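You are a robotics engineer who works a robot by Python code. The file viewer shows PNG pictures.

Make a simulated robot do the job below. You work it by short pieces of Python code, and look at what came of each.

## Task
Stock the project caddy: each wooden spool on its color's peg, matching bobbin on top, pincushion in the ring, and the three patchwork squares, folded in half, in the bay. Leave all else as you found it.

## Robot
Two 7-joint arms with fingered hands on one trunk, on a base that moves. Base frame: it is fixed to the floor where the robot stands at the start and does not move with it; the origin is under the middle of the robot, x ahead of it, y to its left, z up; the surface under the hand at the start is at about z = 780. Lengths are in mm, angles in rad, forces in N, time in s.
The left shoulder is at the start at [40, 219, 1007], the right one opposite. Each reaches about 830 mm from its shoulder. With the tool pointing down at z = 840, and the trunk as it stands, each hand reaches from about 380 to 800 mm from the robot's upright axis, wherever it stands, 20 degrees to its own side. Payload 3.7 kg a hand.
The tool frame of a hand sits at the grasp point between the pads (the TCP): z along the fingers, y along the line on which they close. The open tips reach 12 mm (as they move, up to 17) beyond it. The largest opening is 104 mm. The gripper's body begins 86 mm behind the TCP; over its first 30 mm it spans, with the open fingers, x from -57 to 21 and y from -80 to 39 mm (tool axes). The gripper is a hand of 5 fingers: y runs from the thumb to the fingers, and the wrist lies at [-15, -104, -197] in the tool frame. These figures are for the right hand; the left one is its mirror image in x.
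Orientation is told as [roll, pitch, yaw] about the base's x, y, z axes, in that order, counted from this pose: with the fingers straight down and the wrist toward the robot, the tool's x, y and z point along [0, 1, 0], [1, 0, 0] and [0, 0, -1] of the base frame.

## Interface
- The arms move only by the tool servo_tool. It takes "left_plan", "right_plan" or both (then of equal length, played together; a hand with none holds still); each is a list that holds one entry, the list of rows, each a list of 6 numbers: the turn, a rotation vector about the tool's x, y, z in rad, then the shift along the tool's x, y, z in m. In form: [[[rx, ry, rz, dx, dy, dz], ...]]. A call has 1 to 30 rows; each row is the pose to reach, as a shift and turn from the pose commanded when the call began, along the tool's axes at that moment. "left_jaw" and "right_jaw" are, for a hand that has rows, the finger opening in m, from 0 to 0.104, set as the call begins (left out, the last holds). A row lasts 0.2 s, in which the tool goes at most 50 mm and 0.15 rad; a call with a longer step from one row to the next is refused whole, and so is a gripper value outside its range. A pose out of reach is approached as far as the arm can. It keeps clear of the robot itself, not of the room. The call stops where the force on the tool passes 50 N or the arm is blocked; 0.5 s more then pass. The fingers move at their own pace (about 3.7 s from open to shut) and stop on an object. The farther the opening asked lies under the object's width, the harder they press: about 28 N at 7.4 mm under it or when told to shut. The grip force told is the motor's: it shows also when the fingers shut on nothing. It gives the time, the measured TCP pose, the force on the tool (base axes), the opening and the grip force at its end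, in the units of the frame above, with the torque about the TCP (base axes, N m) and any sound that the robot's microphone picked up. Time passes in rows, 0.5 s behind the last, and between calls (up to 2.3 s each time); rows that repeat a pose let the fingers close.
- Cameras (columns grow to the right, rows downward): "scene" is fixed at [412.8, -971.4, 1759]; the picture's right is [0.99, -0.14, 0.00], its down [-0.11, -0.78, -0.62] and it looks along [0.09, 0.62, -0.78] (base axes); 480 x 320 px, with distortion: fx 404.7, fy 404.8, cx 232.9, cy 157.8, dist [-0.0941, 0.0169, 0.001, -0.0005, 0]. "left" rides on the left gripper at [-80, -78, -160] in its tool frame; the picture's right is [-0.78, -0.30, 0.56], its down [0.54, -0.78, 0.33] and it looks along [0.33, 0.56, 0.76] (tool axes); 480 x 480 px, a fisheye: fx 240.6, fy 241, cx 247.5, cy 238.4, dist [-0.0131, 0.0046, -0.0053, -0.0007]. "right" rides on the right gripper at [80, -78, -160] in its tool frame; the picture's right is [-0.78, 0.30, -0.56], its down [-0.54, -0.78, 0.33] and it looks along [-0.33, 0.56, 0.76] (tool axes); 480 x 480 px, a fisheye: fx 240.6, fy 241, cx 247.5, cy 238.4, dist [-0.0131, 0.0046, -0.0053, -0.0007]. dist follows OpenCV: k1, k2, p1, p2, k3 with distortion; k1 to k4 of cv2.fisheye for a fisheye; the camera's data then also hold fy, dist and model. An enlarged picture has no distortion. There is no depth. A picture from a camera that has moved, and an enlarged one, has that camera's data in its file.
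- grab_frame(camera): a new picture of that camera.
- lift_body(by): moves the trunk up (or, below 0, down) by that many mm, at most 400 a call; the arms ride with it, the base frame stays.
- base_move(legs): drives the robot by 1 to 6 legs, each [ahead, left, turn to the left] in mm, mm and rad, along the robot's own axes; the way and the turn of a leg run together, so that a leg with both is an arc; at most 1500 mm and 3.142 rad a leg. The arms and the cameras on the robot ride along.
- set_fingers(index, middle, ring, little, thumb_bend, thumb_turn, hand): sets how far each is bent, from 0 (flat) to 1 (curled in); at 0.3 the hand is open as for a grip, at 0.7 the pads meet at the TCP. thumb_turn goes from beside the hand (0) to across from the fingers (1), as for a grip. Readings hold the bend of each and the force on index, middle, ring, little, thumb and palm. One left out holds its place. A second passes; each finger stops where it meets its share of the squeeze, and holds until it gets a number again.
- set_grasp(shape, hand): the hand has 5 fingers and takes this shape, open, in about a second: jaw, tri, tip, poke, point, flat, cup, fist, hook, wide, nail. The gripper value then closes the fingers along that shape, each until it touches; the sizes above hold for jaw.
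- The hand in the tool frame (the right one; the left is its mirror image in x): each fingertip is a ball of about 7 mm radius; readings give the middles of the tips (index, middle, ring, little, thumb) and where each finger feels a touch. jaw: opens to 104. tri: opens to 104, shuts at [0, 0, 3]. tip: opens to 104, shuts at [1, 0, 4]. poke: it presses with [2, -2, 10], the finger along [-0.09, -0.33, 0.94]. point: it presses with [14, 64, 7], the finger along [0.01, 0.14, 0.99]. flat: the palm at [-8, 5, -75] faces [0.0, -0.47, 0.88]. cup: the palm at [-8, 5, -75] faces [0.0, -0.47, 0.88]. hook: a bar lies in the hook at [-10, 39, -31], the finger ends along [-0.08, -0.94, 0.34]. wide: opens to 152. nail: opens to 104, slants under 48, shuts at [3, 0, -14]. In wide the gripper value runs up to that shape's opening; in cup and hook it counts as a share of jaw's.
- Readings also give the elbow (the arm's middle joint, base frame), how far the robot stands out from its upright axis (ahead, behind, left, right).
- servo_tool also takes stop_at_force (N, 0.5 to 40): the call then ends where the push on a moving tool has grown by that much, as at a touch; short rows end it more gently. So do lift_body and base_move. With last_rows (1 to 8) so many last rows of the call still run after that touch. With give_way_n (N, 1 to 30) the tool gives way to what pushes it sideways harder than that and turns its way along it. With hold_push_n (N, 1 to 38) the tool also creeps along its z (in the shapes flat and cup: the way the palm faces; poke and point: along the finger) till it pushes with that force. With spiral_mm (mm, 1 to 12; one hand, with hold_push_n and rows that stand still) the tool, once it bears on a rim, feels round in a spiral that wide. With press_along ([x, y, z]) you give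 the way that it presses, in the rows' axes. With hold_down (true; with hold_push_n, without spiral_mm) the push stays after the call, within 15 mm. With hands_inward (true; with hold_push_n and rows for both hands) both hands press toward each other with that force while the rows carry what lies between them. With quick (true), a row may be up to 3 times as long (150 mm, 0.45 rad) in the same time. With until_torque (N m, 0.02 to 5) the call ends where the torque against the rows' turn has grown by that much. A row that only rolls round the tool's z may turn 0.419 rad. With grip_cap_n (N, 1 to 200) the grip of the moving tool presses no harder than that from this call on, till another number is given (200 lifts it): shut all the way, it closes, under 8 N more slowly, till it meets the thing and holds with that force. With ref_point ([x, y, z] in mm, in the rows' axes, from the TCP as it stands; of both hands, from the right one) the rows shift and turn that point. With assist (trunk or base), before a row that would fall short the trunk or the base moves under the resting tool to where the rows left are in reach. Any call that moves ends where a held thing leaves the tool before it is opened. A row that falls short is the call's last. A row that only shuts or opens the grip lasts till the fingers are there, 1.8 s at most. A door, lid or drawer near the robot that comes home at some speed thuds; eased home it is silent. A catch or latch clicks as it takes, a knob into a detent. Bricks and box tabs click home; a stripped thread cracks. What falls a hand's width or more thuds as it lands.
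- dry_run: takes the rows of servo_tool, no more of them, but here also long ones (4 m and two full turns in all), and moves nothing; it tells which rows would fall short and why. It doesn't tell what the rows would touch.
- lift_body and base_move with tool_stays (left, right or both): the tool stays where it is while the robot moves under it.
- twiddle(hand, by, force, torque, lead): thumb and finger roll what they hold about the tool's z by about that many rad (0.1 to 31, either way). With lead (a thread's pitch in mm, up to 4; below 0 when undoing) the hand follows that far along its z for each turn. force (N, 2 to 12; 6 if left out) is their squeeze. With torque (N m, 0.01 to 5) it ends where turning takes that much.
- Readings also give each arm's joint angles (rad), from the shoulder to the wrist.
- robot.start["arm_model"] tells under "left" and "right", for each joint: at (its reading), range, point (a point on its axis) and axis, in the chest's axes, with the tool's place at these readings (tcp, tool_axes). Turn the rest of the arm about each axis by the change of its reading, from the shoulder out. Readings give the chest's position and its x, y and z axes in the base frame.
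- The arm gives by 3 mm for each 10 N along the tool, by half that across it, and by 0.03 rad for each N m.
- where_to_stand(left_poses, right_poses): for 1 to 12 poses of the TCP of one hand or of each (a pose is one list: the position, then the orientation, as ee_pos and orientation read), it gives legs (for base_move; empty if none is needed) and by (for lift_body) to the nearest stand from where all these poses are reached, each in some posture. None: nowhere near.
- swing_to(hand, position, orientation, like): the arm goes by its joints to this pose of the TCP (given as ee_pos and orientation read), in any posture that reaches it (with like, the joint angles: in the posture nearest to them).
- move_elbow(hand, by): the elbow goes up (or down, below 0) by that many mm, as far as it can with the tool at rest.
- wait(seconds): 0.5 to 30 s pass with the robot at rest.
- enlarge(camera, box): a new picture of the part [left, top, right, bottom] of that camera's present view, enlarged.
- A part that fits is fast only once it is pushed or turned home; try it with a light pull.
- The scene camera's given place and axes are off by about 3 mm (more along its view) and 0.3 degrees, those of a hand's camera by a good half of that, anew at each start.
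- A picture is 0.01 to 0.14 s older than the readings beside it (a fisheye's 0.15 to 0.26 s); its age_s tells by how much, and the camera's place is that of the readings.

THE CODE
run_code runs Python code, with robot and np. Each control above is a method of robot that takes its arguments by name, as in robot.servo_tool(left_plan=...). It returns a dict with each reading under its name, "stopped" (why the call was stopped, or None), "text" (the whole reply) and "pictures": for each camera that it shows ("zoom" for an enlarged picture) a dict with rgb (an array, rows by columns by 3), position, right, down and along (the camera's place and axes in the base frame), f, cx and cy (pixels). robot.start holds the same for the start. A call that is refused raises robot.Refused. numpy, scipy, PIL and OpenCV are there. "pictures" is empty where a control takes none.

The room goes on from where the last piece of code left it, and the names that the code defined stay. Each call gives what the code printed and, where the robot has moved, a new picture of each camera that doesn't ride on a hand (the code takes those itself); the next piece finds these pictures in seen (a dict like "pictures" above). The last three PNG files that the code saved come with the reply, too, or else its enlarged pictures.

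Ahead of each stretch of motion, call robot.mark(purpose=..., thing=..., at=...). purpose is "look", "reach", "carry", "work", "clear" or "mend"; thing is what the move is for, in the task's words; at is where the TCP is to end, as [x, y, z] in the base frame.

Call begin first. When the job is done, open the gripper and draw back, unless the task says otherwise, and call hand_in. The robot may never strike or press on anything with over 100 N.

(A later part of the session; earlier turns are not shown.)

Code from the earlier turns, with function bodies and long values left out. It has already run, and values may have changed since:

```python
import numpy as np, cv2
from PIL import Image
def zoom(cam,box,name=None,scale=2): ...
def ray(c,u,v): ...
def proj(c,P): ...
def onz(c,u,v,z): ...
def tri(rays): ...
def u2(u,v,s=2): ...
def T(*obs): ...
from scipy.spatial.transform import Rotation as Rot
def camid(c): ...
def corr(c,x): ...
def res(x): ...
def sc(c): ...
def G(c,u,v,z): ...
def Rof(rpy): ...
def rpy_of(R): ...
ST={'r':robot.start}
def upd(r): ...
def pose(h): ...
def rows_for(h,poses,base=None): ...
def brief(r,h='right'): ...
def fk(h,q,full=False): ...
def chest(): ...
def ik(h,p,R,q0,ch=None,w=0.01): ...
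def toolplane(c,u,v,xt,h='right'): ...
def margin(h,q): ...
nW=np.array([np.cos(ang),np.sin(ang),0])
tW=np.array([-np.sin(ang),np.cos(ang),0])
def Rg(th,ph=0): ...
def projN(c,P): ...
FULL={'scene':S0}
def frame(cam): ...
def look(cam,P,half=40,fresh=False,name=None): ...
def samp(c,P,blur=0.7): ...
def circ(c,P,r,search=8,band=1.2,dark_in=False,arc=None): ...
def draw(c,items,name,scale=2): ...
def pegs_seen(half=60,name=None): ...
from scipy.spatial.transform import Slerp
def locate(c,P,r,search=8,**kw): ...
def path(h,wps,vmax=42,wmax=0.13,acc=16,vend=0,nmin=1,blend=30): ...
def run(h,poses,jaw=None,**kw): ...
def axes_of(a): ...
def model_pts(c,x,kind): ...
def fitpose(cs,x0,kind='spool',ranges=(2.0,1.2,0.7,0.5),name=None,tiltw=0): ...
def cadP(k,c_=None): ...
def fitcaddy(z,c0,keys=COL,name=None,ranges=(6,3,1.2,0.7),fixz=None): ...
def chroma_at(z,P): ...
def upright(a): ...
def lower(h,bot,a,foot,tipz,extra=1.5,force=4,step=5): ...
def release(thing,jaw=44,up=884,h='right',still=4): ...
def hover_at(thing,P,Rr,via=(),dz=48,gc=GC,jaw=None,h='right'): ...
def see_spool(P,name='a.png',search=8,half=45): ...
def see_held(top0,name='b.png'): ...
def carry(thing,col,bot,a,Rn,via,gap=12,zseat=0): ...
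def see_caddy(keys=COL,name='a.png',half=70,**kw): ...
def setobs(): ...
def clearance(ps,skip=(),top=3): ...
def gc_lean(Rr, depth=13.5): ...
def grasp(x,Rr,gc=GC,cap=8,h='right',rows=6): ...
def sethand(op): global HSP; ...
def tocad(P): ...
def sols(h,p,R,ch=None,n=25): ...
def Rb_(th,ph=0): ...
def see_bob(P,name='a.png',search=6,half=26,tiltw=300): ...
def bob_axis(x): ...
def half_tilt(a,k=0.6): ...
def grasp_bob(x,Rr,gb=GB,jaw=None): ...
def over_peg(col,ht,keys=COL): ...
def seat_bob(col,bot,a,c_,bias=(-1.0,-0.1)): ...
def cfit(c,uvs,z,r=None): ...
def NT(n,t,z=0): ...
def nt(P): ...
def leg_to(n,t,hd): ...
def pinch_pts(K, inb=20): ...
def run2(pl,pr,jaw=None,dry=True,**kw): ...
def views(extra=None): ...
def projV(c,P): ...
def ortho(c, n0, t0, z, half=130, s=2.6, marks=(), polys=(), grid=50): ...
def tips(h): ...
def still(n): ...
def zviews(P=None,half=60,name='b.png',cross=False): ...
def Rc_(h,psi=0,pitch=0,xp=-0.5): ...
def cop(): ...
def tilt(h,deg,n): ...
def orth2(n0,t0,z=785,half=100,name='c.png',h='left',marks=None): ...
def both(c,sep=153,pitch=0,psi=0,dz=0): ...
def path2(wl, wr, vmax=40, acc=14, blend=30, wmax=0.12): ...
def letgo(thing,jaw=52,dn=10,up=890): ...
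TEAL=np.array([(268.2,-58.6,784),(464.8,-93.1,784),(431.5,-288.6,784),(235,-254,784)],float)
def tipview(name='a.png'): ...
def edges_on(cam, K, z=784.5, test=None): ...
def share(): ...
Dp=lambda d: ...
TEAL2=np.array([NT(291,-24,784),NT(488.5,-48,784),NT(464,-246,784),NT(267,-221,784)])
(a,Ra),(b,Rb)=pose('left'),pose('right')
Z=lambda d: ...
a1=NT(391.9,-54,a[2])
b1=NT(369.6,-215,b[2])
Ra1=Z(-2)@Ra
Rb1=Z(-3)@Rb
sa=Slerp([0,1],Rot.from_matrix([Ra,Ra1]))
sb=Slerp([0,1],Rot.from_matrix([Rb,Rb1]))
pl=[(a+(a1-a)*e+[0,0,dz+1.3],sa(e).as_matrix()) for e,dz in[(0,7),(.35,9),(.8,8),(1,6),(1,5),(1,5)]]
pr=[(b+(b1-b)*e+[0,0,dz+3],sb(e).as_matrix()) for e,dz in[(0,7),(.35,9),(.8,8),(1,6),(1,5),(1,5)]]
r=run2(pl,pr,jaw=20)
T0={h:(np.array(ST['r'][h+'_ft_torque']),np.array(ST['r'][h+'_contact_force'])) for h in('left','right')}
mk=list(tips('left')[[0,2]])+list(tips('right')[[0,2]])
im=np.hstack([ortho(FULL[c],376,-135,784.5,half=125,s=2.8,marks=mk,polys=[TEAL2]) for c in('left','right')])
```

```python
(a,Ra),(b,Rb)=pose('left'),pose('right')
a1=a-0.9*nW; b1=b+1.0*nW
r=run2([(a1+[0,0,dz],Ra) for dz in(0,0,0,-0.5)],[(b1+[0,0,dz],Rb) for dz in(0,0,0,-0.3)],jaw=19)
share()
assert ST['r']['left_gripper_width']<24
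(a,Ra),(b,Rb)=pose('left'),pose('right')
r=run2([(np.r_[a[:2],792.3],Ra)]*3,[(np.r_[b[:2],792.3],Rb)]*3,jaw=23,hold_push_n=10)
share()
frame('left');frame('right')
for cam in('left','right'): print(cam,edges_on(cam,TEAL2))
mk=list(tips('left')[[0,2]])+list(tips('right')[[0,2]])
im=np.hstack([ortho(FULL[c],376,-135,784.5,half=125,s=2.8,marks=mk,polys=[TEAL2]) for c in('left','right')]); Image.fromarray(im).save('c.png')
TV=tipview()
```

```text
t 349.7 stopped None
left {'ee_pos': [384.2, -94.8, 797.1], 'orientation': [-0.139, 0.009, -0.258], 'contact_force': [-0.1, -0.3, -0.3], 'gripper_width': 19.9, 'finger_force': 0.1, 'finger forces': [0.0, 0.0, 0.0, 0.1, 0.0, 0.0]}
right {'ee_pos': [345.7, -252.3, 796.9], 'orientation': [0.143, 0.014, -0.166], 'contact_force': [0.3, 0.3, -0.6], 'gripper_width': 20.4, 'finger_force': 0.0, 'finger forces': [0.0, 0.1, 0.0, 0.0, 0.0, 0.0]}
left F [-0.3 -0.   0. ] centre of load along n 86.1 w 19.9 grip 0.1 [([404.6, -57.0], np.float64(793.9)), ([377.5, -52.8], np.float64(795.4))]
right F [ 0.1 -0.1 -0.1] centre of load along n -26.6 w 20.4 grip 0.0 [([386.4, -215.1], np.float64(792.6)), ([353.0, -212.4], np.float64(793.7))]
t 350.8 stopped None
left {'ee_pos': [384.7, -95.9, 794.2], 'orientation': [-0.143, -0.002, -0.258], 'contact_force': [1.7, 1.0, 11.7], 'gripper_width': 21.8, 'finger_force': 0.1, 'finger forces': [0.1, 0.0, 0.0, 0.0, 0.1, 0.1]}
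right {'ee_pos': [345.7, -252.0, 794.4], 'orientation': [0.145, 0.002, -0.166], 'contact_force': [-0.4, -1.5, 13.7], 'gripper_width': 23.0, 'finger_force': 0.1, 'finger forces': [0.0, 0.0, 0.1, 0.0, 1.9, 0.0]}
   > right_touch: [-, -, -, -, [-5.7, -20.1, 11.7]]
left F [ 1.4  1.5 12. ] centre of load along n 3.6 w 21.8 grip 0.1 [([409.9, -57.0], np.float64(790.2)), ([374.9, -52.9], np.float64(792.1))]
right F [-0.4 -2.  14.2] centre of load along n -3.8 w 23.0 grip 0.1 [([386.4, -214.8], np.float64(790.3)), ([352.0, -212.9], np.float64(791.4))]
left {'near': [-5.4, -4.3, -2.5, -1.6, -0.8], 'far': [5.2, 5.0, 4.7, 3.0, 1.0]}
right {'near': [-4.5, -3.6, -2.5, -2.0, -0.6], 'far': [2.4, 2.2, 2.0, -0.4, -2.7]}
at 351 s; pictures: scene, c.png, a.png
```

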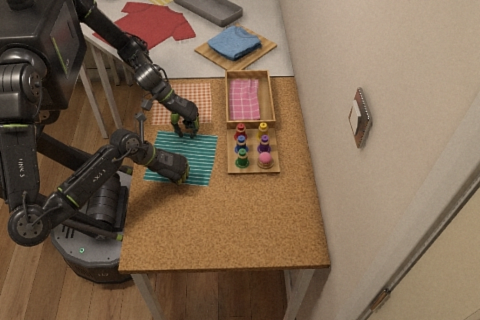

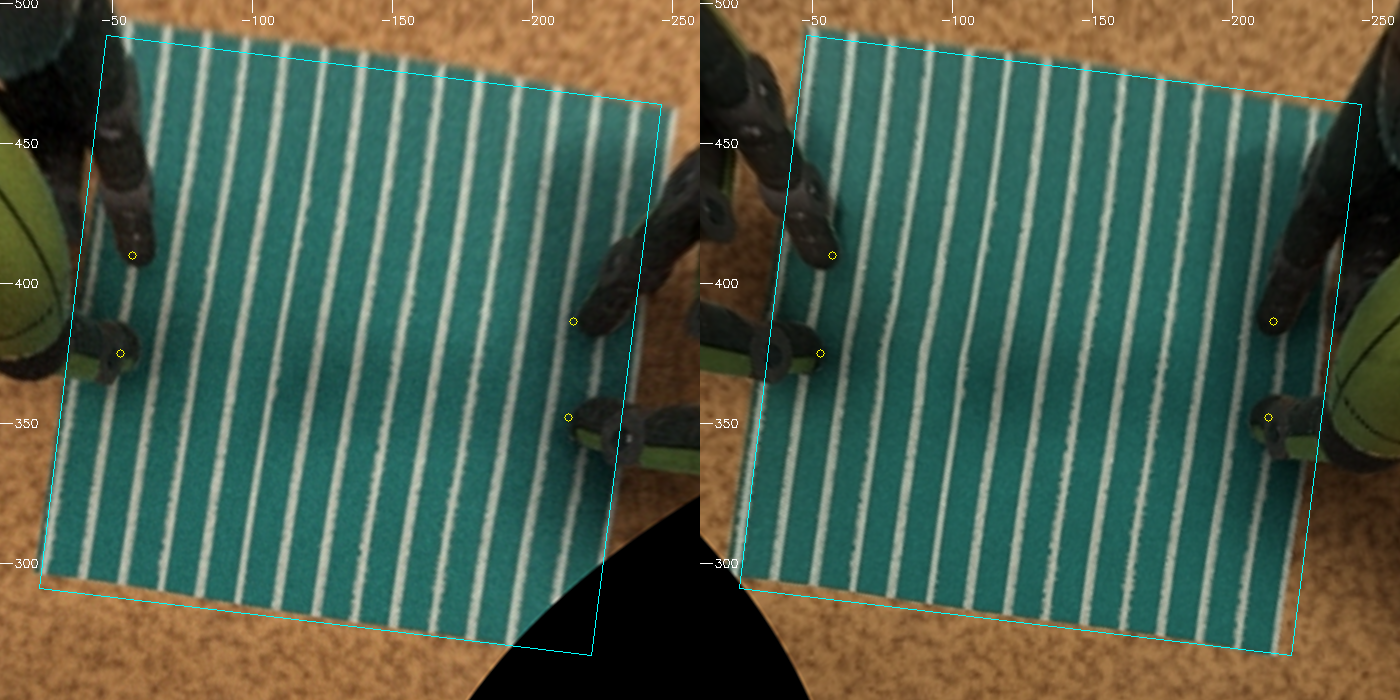

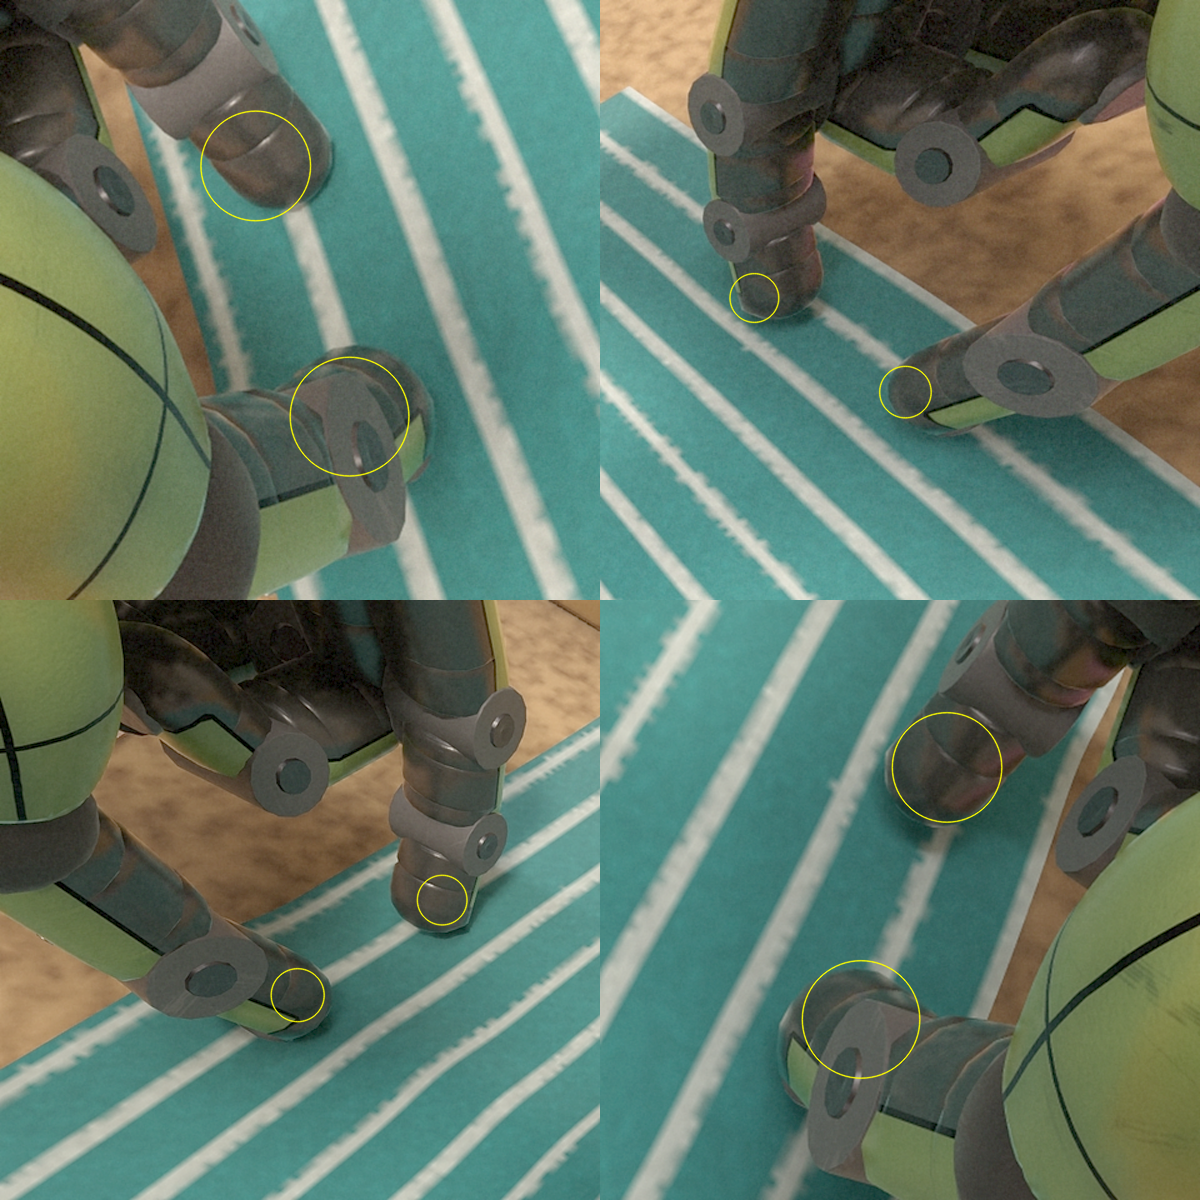

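```python
robot.mark(purpose='work',thing='teal patchwork square',at=list(map(float,pose('right')[0])))
r=run2(*still(6),jaw=0,hold_push_n=8,grip_cap_n=20)
share(); print(r['left_fingertips'][0],r['left_fingertips'][4],r['right_fingertips'][0],r['right_fingertips'][4])
frame('left');frame('right')
mk=list(tips('left')[[0,2]])+list(tips('right')[[0,2]])
im=np.hstack([ortho(FULL[c],376,-135,784.5,half=125,s=2.8,marks=mk,polys=[TEAL2]) for c in('left','right')]); Image.fromarray(im).save('c.png')
TV=tipview()
z=look('scene',NT(385,-85,790),half=36,name='b.png')
```

```text
t 353.8 stopped None
left {'ee_pos': [384.4, -96.4, 793.8], 'orientation': [-0.145, 0.003, -0.258], 'contact_force': [0.9, -1.5, 8.6], 'gripper_width': 3.1, 'finger_force': 19.6, 'finger forces': [0.0, 0.0, 0.1, 0.0, 0.0, 0.1]}
right {'ee_pos': [347.8, -252.8, 794.6], 'orientation': [0.145, 0.0, -0.168], 'contact_force': [3.4, -0.5, 8.0], 'gripper_width': 0.0, 'finger_force': 20.3, 'finger forces': [0.0, 0.1, 0.0, 0.0, 0.1, 0.0]}
left F [ 0.8 -1.1  8.9] centre of load along n -11.4 w 3.1 grip 19.6 [([395.0, -58.2], np.float64(789.6)), ([382.5, -54.4], np.float64(791.6))]
right F [ 3.3 -0.6  8.5] centre of load along n 10.4 w 0.0 grip 20.3 [([383.0, -213.9], np.float64(791.1)), ([374.6, -214.2], np.float64(792.1))]
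[-2.1, 3.0, 4.5] [-0.6, -9.9, 2.3] [0.6, 10.3, 3.6] [0.0, 1.9, 2.5]
at 354 s; pictures: scene, c.png, a.png, b.png
```

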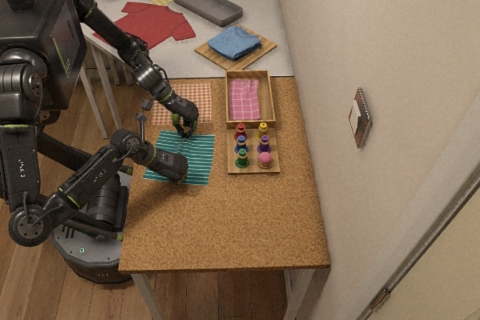

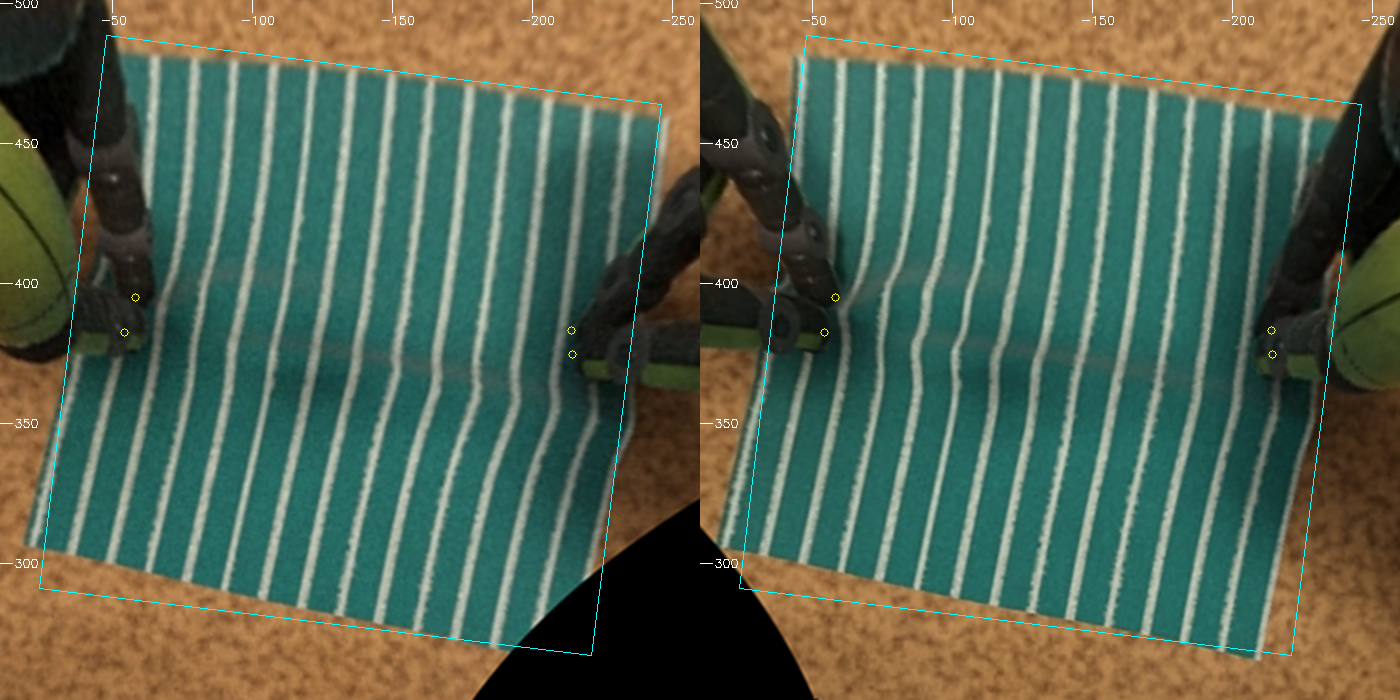

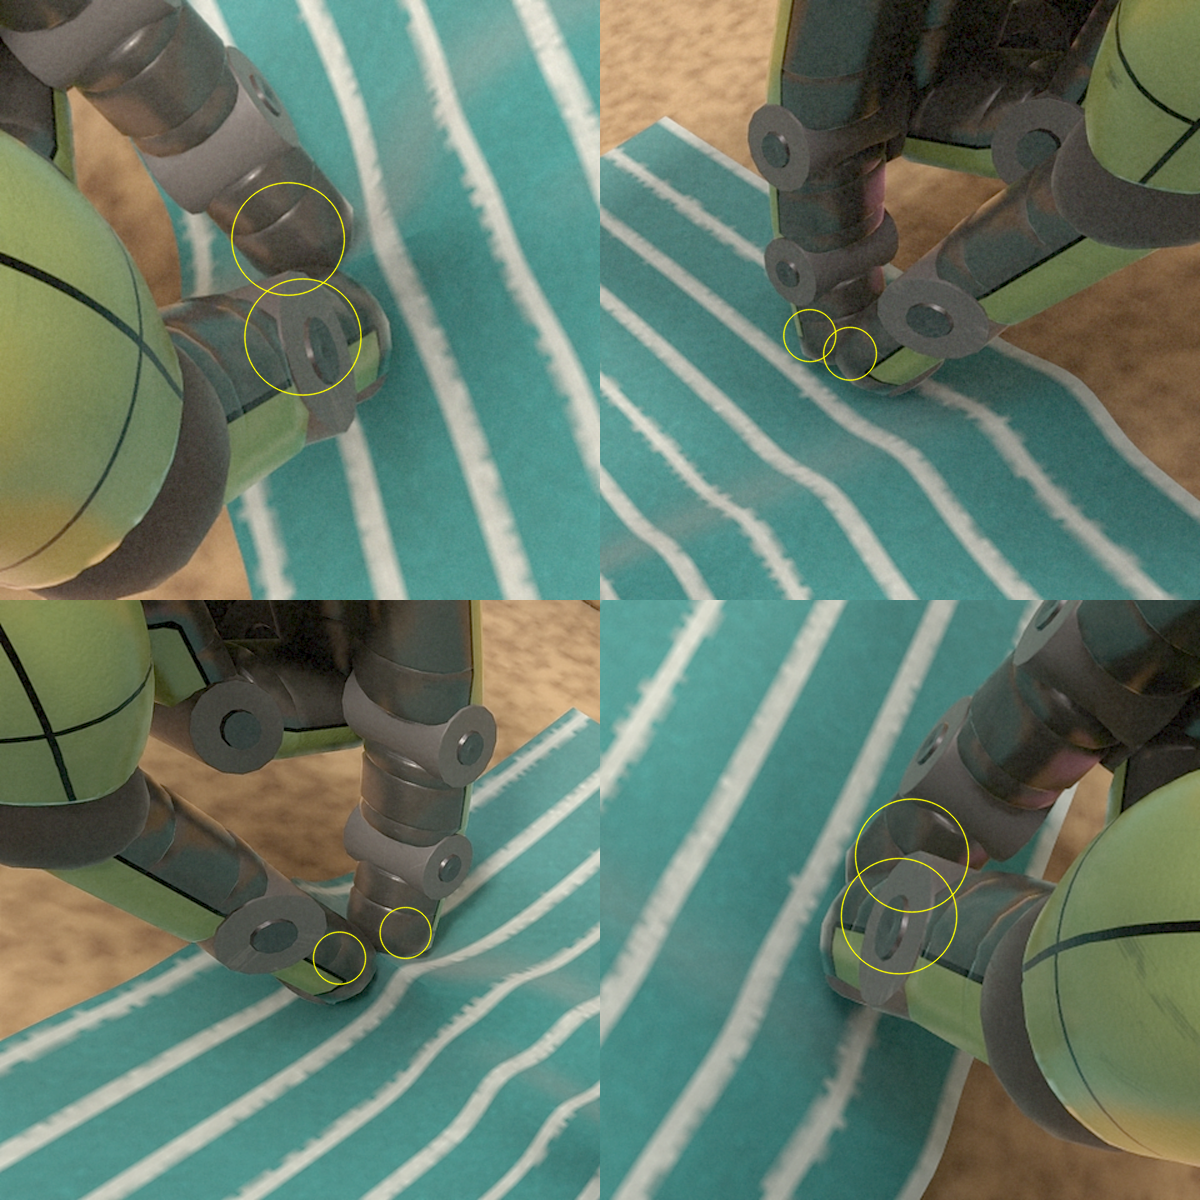

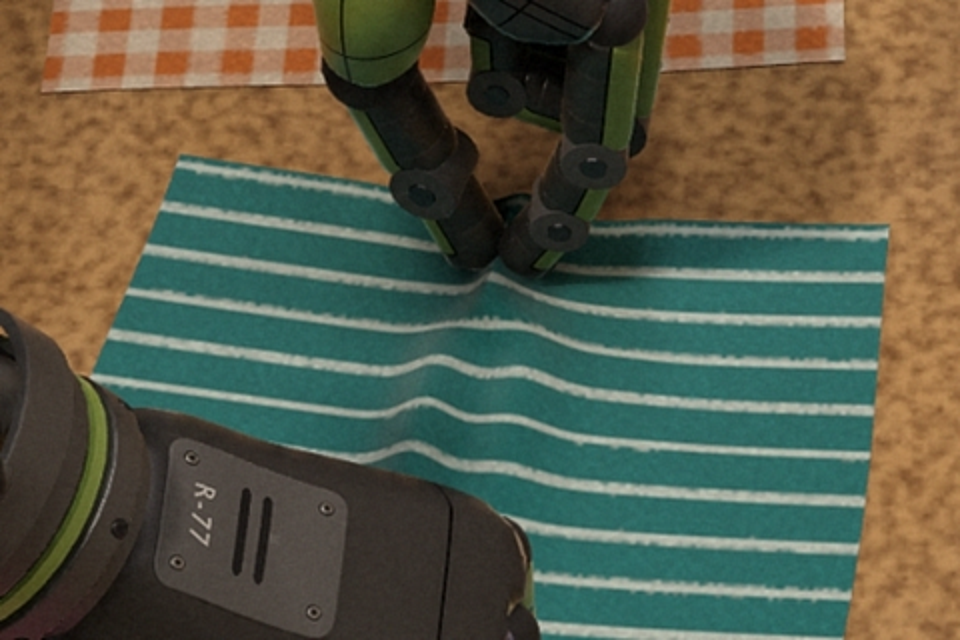

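```python
b,Rb=pose('right')
for cam in('right',): print(cam,edges_on(cam,TEAL2))
b1=NT(366.0,-213.5,b[2])
robot.mark(purpose='mend',thing='teal patchwork square',at=list(map(float,b1)))
r=run('right',[(b+(b1-b)*e+[0,0,dz+2.5],Rb) for e,dz in[(0,7),(.4,9),(.8,8),(1,6),(1,5),(1,5)]],jaw=20)
T0['right']=(np.array(ST['r']['right_ft_torque']),np.array(ST['r']['right_contact_force']))
share()
frame('left');frame('right')
for cam in('left','right'): print(cam,edges_on(cam,TEAL2))
mk=list(tips('left')[[0,2]])+list(tips('right')[[0,2]])
im=np.hstack([ortho(FULL[c],376,-135,784.5,half=125,s=2.8,marks=mk,polys=[TEAL2]) for c in('left','right')]); Image.fromarray(im).save('c.png')
TV=tipview()
```

```text
right {'near': [-11.0, -8.2, -4.8, -2.0, 1.1], 'far': [-6.2, -4.7, -3.8, -5.0, -6.4]}
t 355.3 stopped None
right {'ee_pos': [338.9, -250.6, 797.2], 'orientation': [0.143, 0.014, -0.166], 'contact_force': [0.4, 0.3, -0.6], 'gripper_width': 19.9, 'finger_force': 0.1, 'finger forces': [0.1, 0.0, 0.0, 0.0, 0.0, 0.0]}
left F [ 0.4 -1.1  7.5] centre of load along n -10.2 w 3.1 grip 20.1 [([395.1, -58.1], np.float64(789.7)), ([382.9, -54.1], np.float64(791.4))]
right F [0. 0. 0.] centre of load along n 0.0 w 19.9 grip 0.1 [([380.4, -213.7], np.float64(792.1)), ([345.7, -212.5], np.float64(794.8))]
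left {'near': [-10.5, -7.9, -3.4, 0.1, -1.0], 'far': [-4.8, -3.7, -2.9, -4.2, -6.2]}
right {'near': [-10.8, -7.9, -3.9, -0.9, 2.6], 'far': [-6.9, -6.0, -5.5, -7.0, -8.1]}
at 355 s; pictures: scene, c.png, a.png
```

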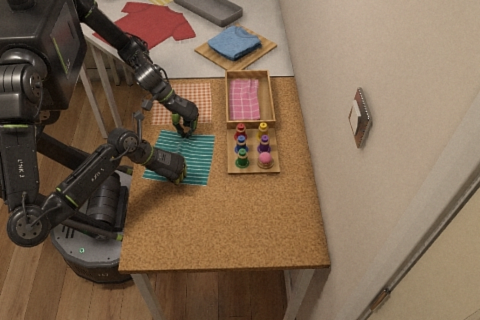

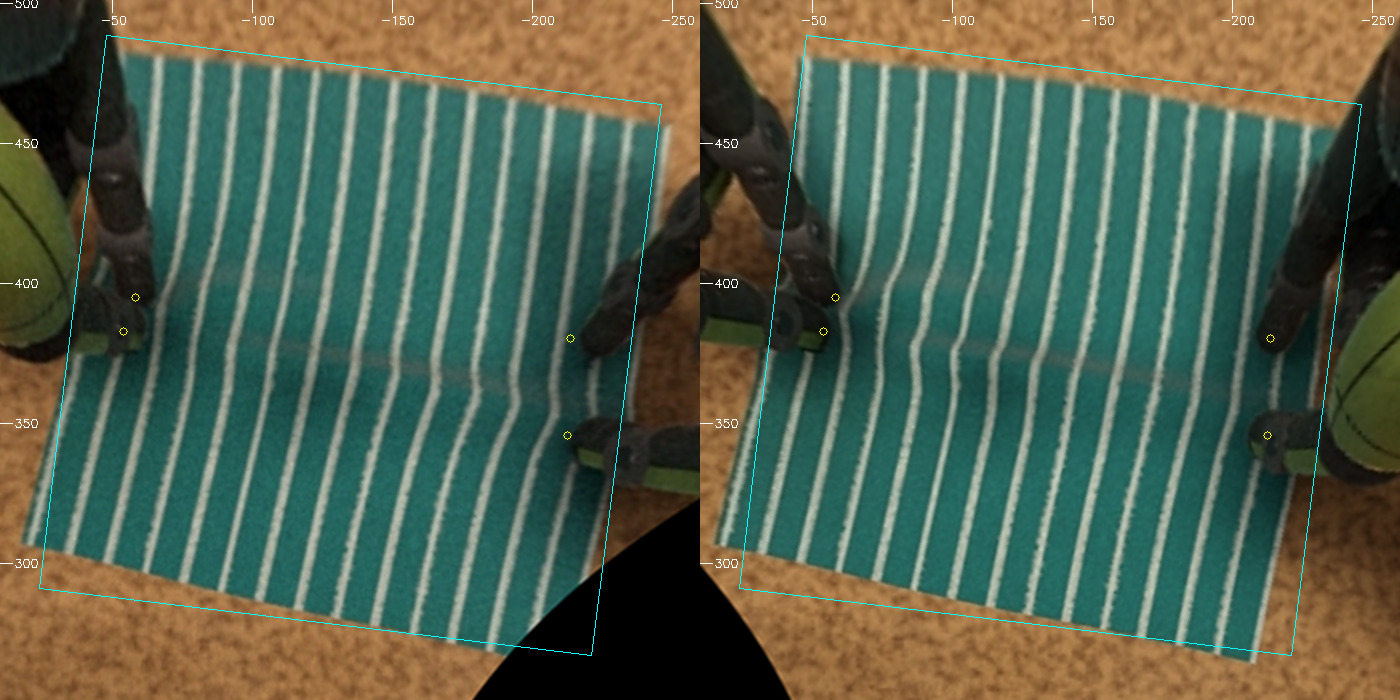

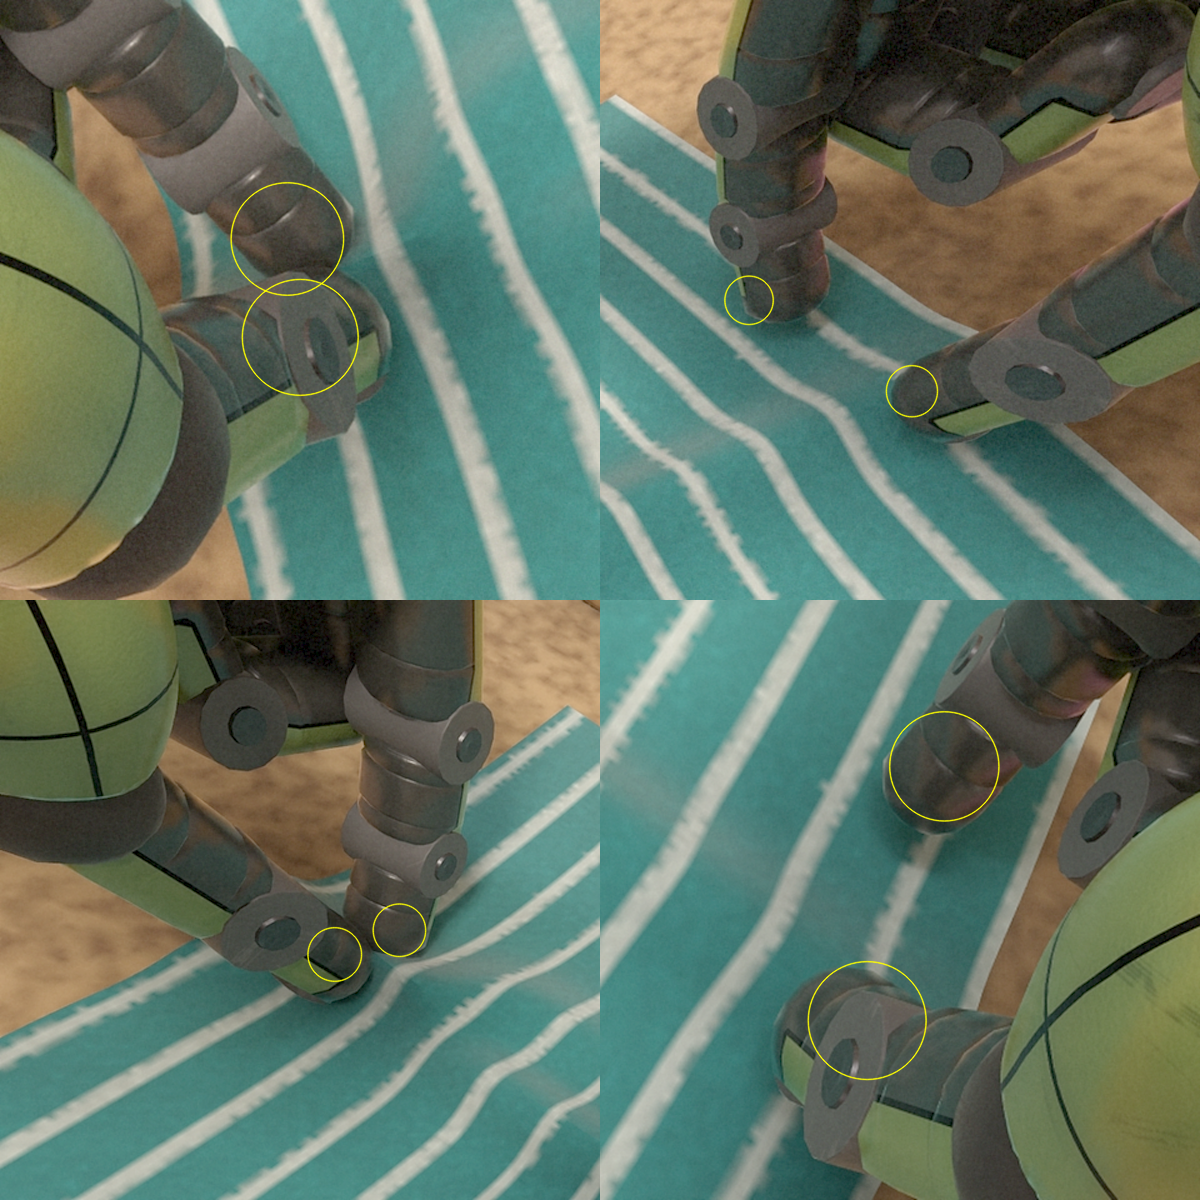

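```python
b,Rb=pose('right'); b1=b+2.6*nW
robot.mark(purpose='reach',thing='teal patchwork square',at=list(map(float,np.r_[b1[:2],794.5])))
Rb1=Dp(-0.15)@Rb
r=run('right',[(b1+[0,0,0.5],Rb1)]+[(np.r_[b1[:2],792.0],Rb1)]*3,jaw=17,hold_push_n=12)
share()
frame('left');frame('right')
for cam in('right',): print(cam,edges_on(cam,TEAL2))
TV=tipview()
```

```text
t 356.6 stopped None
right {'ee_pos': [339.8, -248.7, 792.9], 'orientation': [0.145, 0.009, -0.168], 'contact_force': [-4.0, -0.6, 13.5], 'gripper_width': 14.3, 'finger_force': 1.8, 'finger forces': [0.0, 0.0, 0.1, 0.1, 0.1, 0.1]}
left F [-0.5 -0.1  7.6] centre of load along n -3.5 w 3.1 grip 20.4 [([394.0, -58.1], np.float64(789.8)), ([381.8, -54.0], np.float64(791.5))]
right F [-4.3 -1.4 14.1] centre of load along n -10.9 w 14.3 grip 1.8 [([371.4, -209.1], np.float64(790.9)), ([354.5, -210.7], np.float64(792.1))]
right {'near': [-8.8, -9.6, -6.5, -3.5, -0.7], 'far': [-6.7, -7.1, -7.7, -8.0, 4.2]}
at 357 s; pictures: scene, a.png
```

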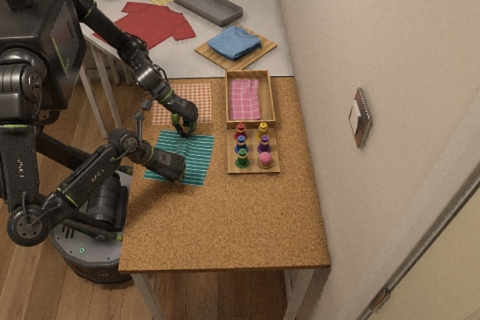

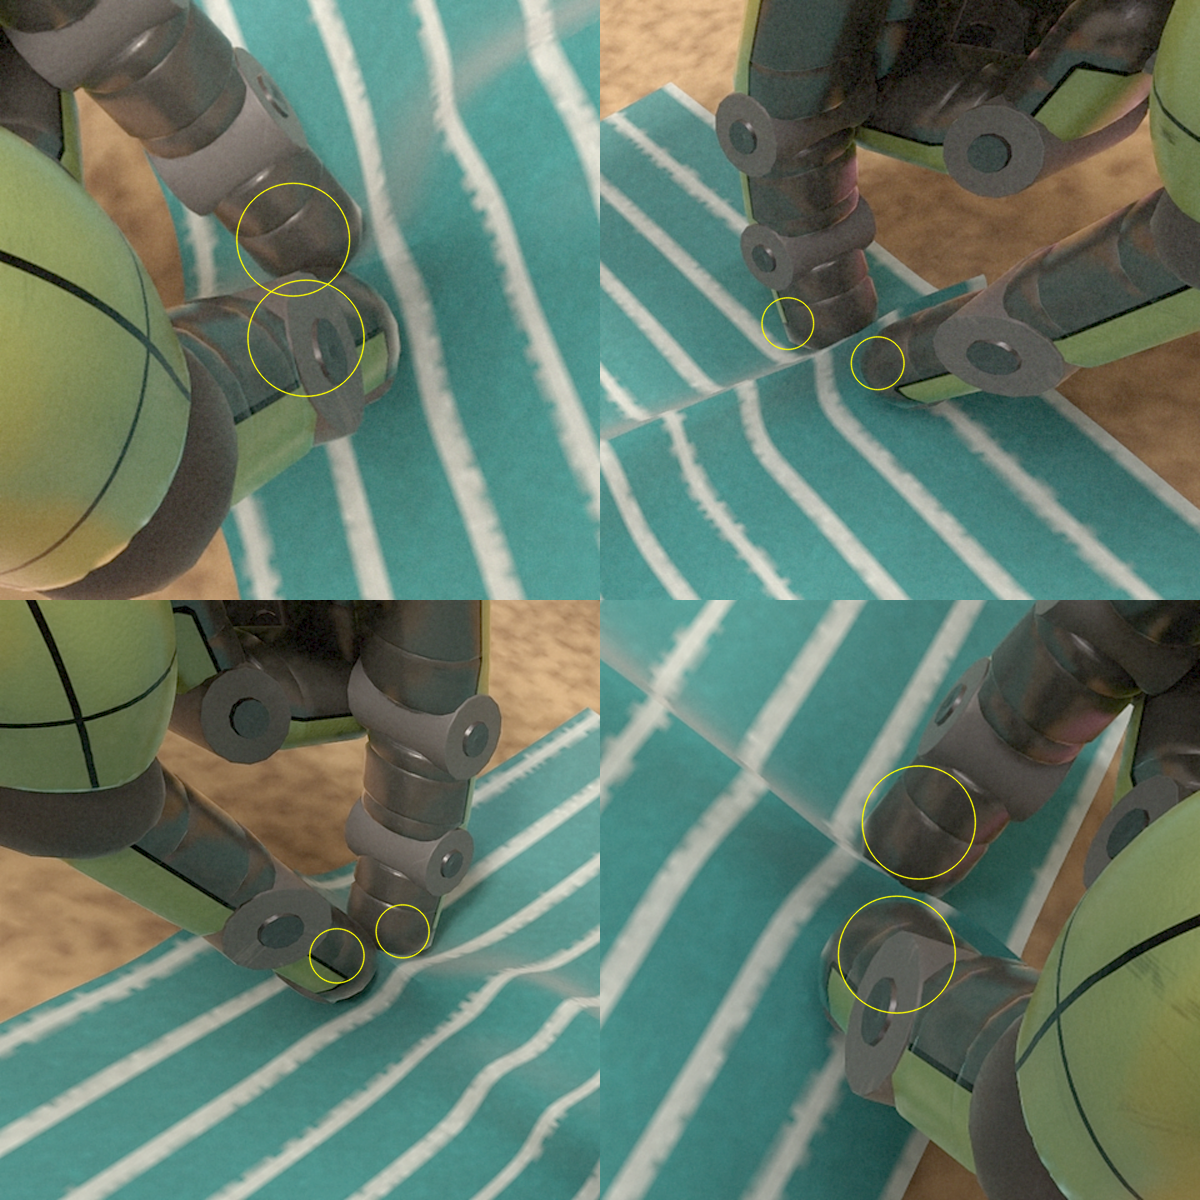

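```python
b,Rb=pose('right')
robot.mark(purpose='work',thing='teal patchwork square',at=list(map(float,b)))
r=run('right',[(b+[0,0,dz],Rb) for dz in(1,2,2.5,2.5)],jaw=0,grip_cap_n=20)
share(); print(r['right_fingertips'][0],r['right_fingertips'][4])
frame('left');frame('right')
mk=list(tips('left')[[0,2]])+list(tips('right')[[0,2]])
im=np.hstack([ortho(FULL[c],376,-135,784.5,half=125,s=2.8,marks=mk) for c in('left','right')]); Image.fromarray(im).save('c.png')
TV=tipview()
z=look('scene',NT(385,-85,790),half=36,name='b.png')
```

```text
t 358.0 stopped None
right {'ee_pos': [340.6, -249.2, 793.2], 'orientation': [0.143, 0.007, -0.169], 'contact_force': [-2.2, 0.4, 7.2], 'gripper_width': 8.4, 'finger_force': 20.3, 'finger forces': [0.0, 0.1, 0.0, 0.0, 0.0, 0.0]}
left F [-1.4  0.2  8.3] centre of load along n -3.3 w 3.1 grip 20.1 [([394.3, -58.1], np.float64(789.7)), ([382.1, -54.1], np.float64(791.4))]
right F [-2.6 -0.2  7.8] centre of load along n -3.3 w 8.4 grip 20.3 [([369.0, -209.9], np.float64(791.2)), ([356.9, -210.5], np.float64(792.3))]
[1.6, 3.7, 2.2] [0.4, -8.3, 1.0]
at 358 s; pictures: scene, c.png, a.png, b.png
```

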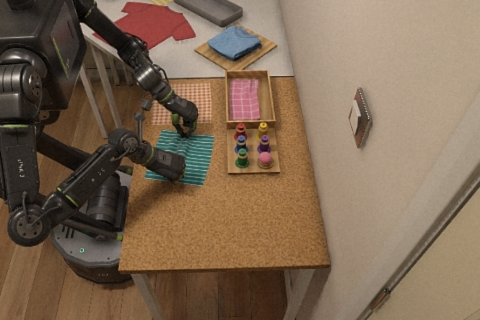

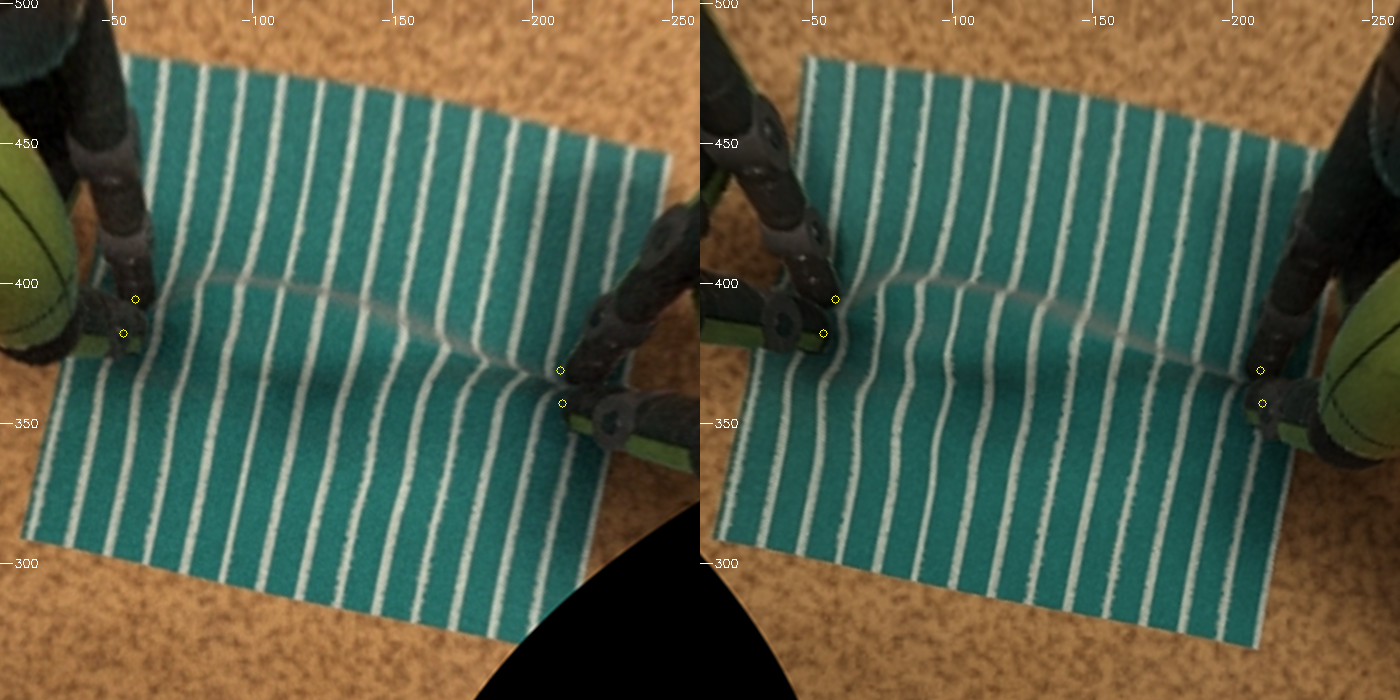

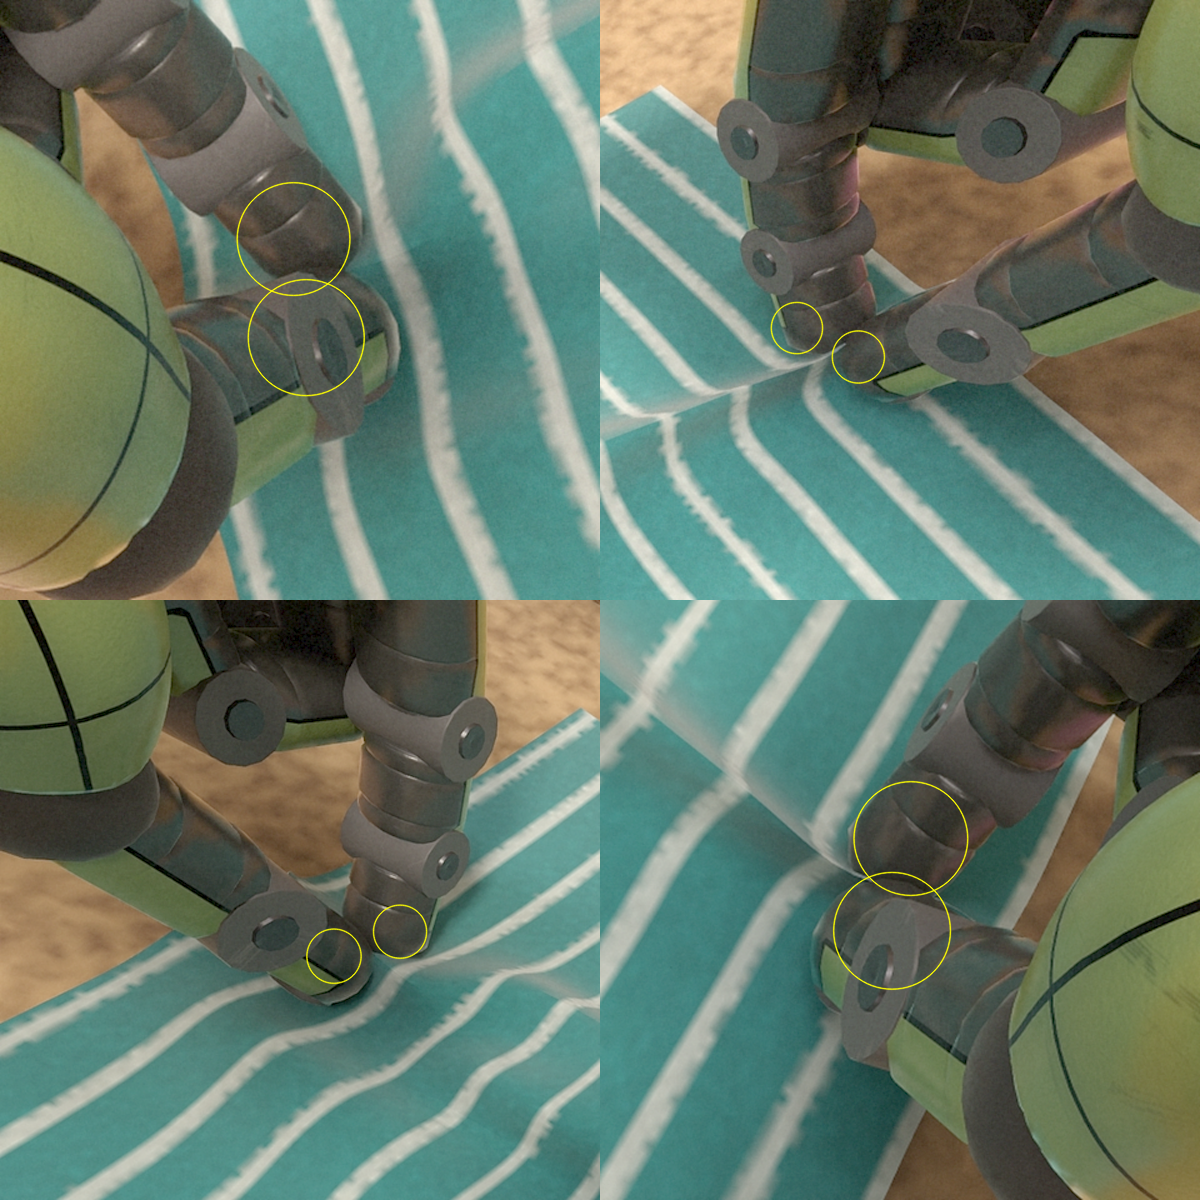

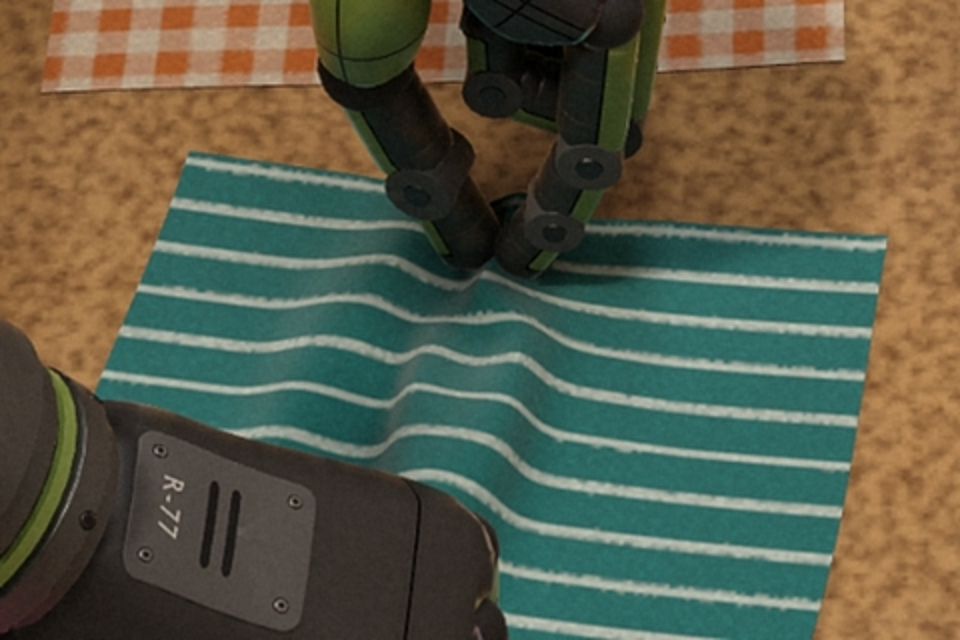

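```python
ALPHA,LEAN=6,8.5
(a,Ra),(b,Rb)=pose('left'),pose('right'); c=(a+b)/2; d=a-b; sep=np.linalg.norm(d); psi=-np.degrees(np.arctan2(d@nW,d@tW)); print(nt(c),sep,psi)
W=[((a+[0,0,30],Ra),(b+[0,0,30],Rb)),both(c+8*nW+[0,0,85],sep,0,psi*0.6),both(NT(420,-110,912),sep+0.5,0,psi*0.2)]
pl,pr=path2([w[0] for w in W],[w[1] for w in W],vmax=24,acc=5,blend=20)
print(len(pl))
robot.mark(purpose='carry',thing='teal patchwork square',at=list(map(float,pr[-1][0])))
r=run2(pl+[pl[-1]],pr+[pr[-1]])
views(); zviews(half=110,cross=False,P=(pose('left')[0]+pose('right')[0])/2-[0,0,25])
z=look('scene',(pose('left')[0]+pose('right')[0])/2-[0,0,30],half=70,name='c.png')
```

```text
[ 378.46 -133.29] 158.86003273322083 -9.642272933469146
10
t 360.4 stopped None
left {'ee_pos': [418.3, -74.7, 907.6], 'orientation': [-0.145, 0.005, -0.246], 'contact_force': [-0.1, -0.4, -0.2], 'gripper_width': 1.4, 'finger_force': 19.9, 'finger forces': [0.0, 0.0, 0.0, 0.0, 0.0, 0.1]}
right {'ee_pos': [396.6, -234.0, 907.5], 'orientation': [0.148, 0.009, -0.035], 'contact_force': [0.2, 0.4, -0.6], 'gripper_width': 5.9, 'finger_force': 19.2, 'finger forces': [0.0, 0.0, 0.1, 0.0, 0.0, 0.0]}
at 364 s; pictures: scene, a.png, b.png, c.png
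```

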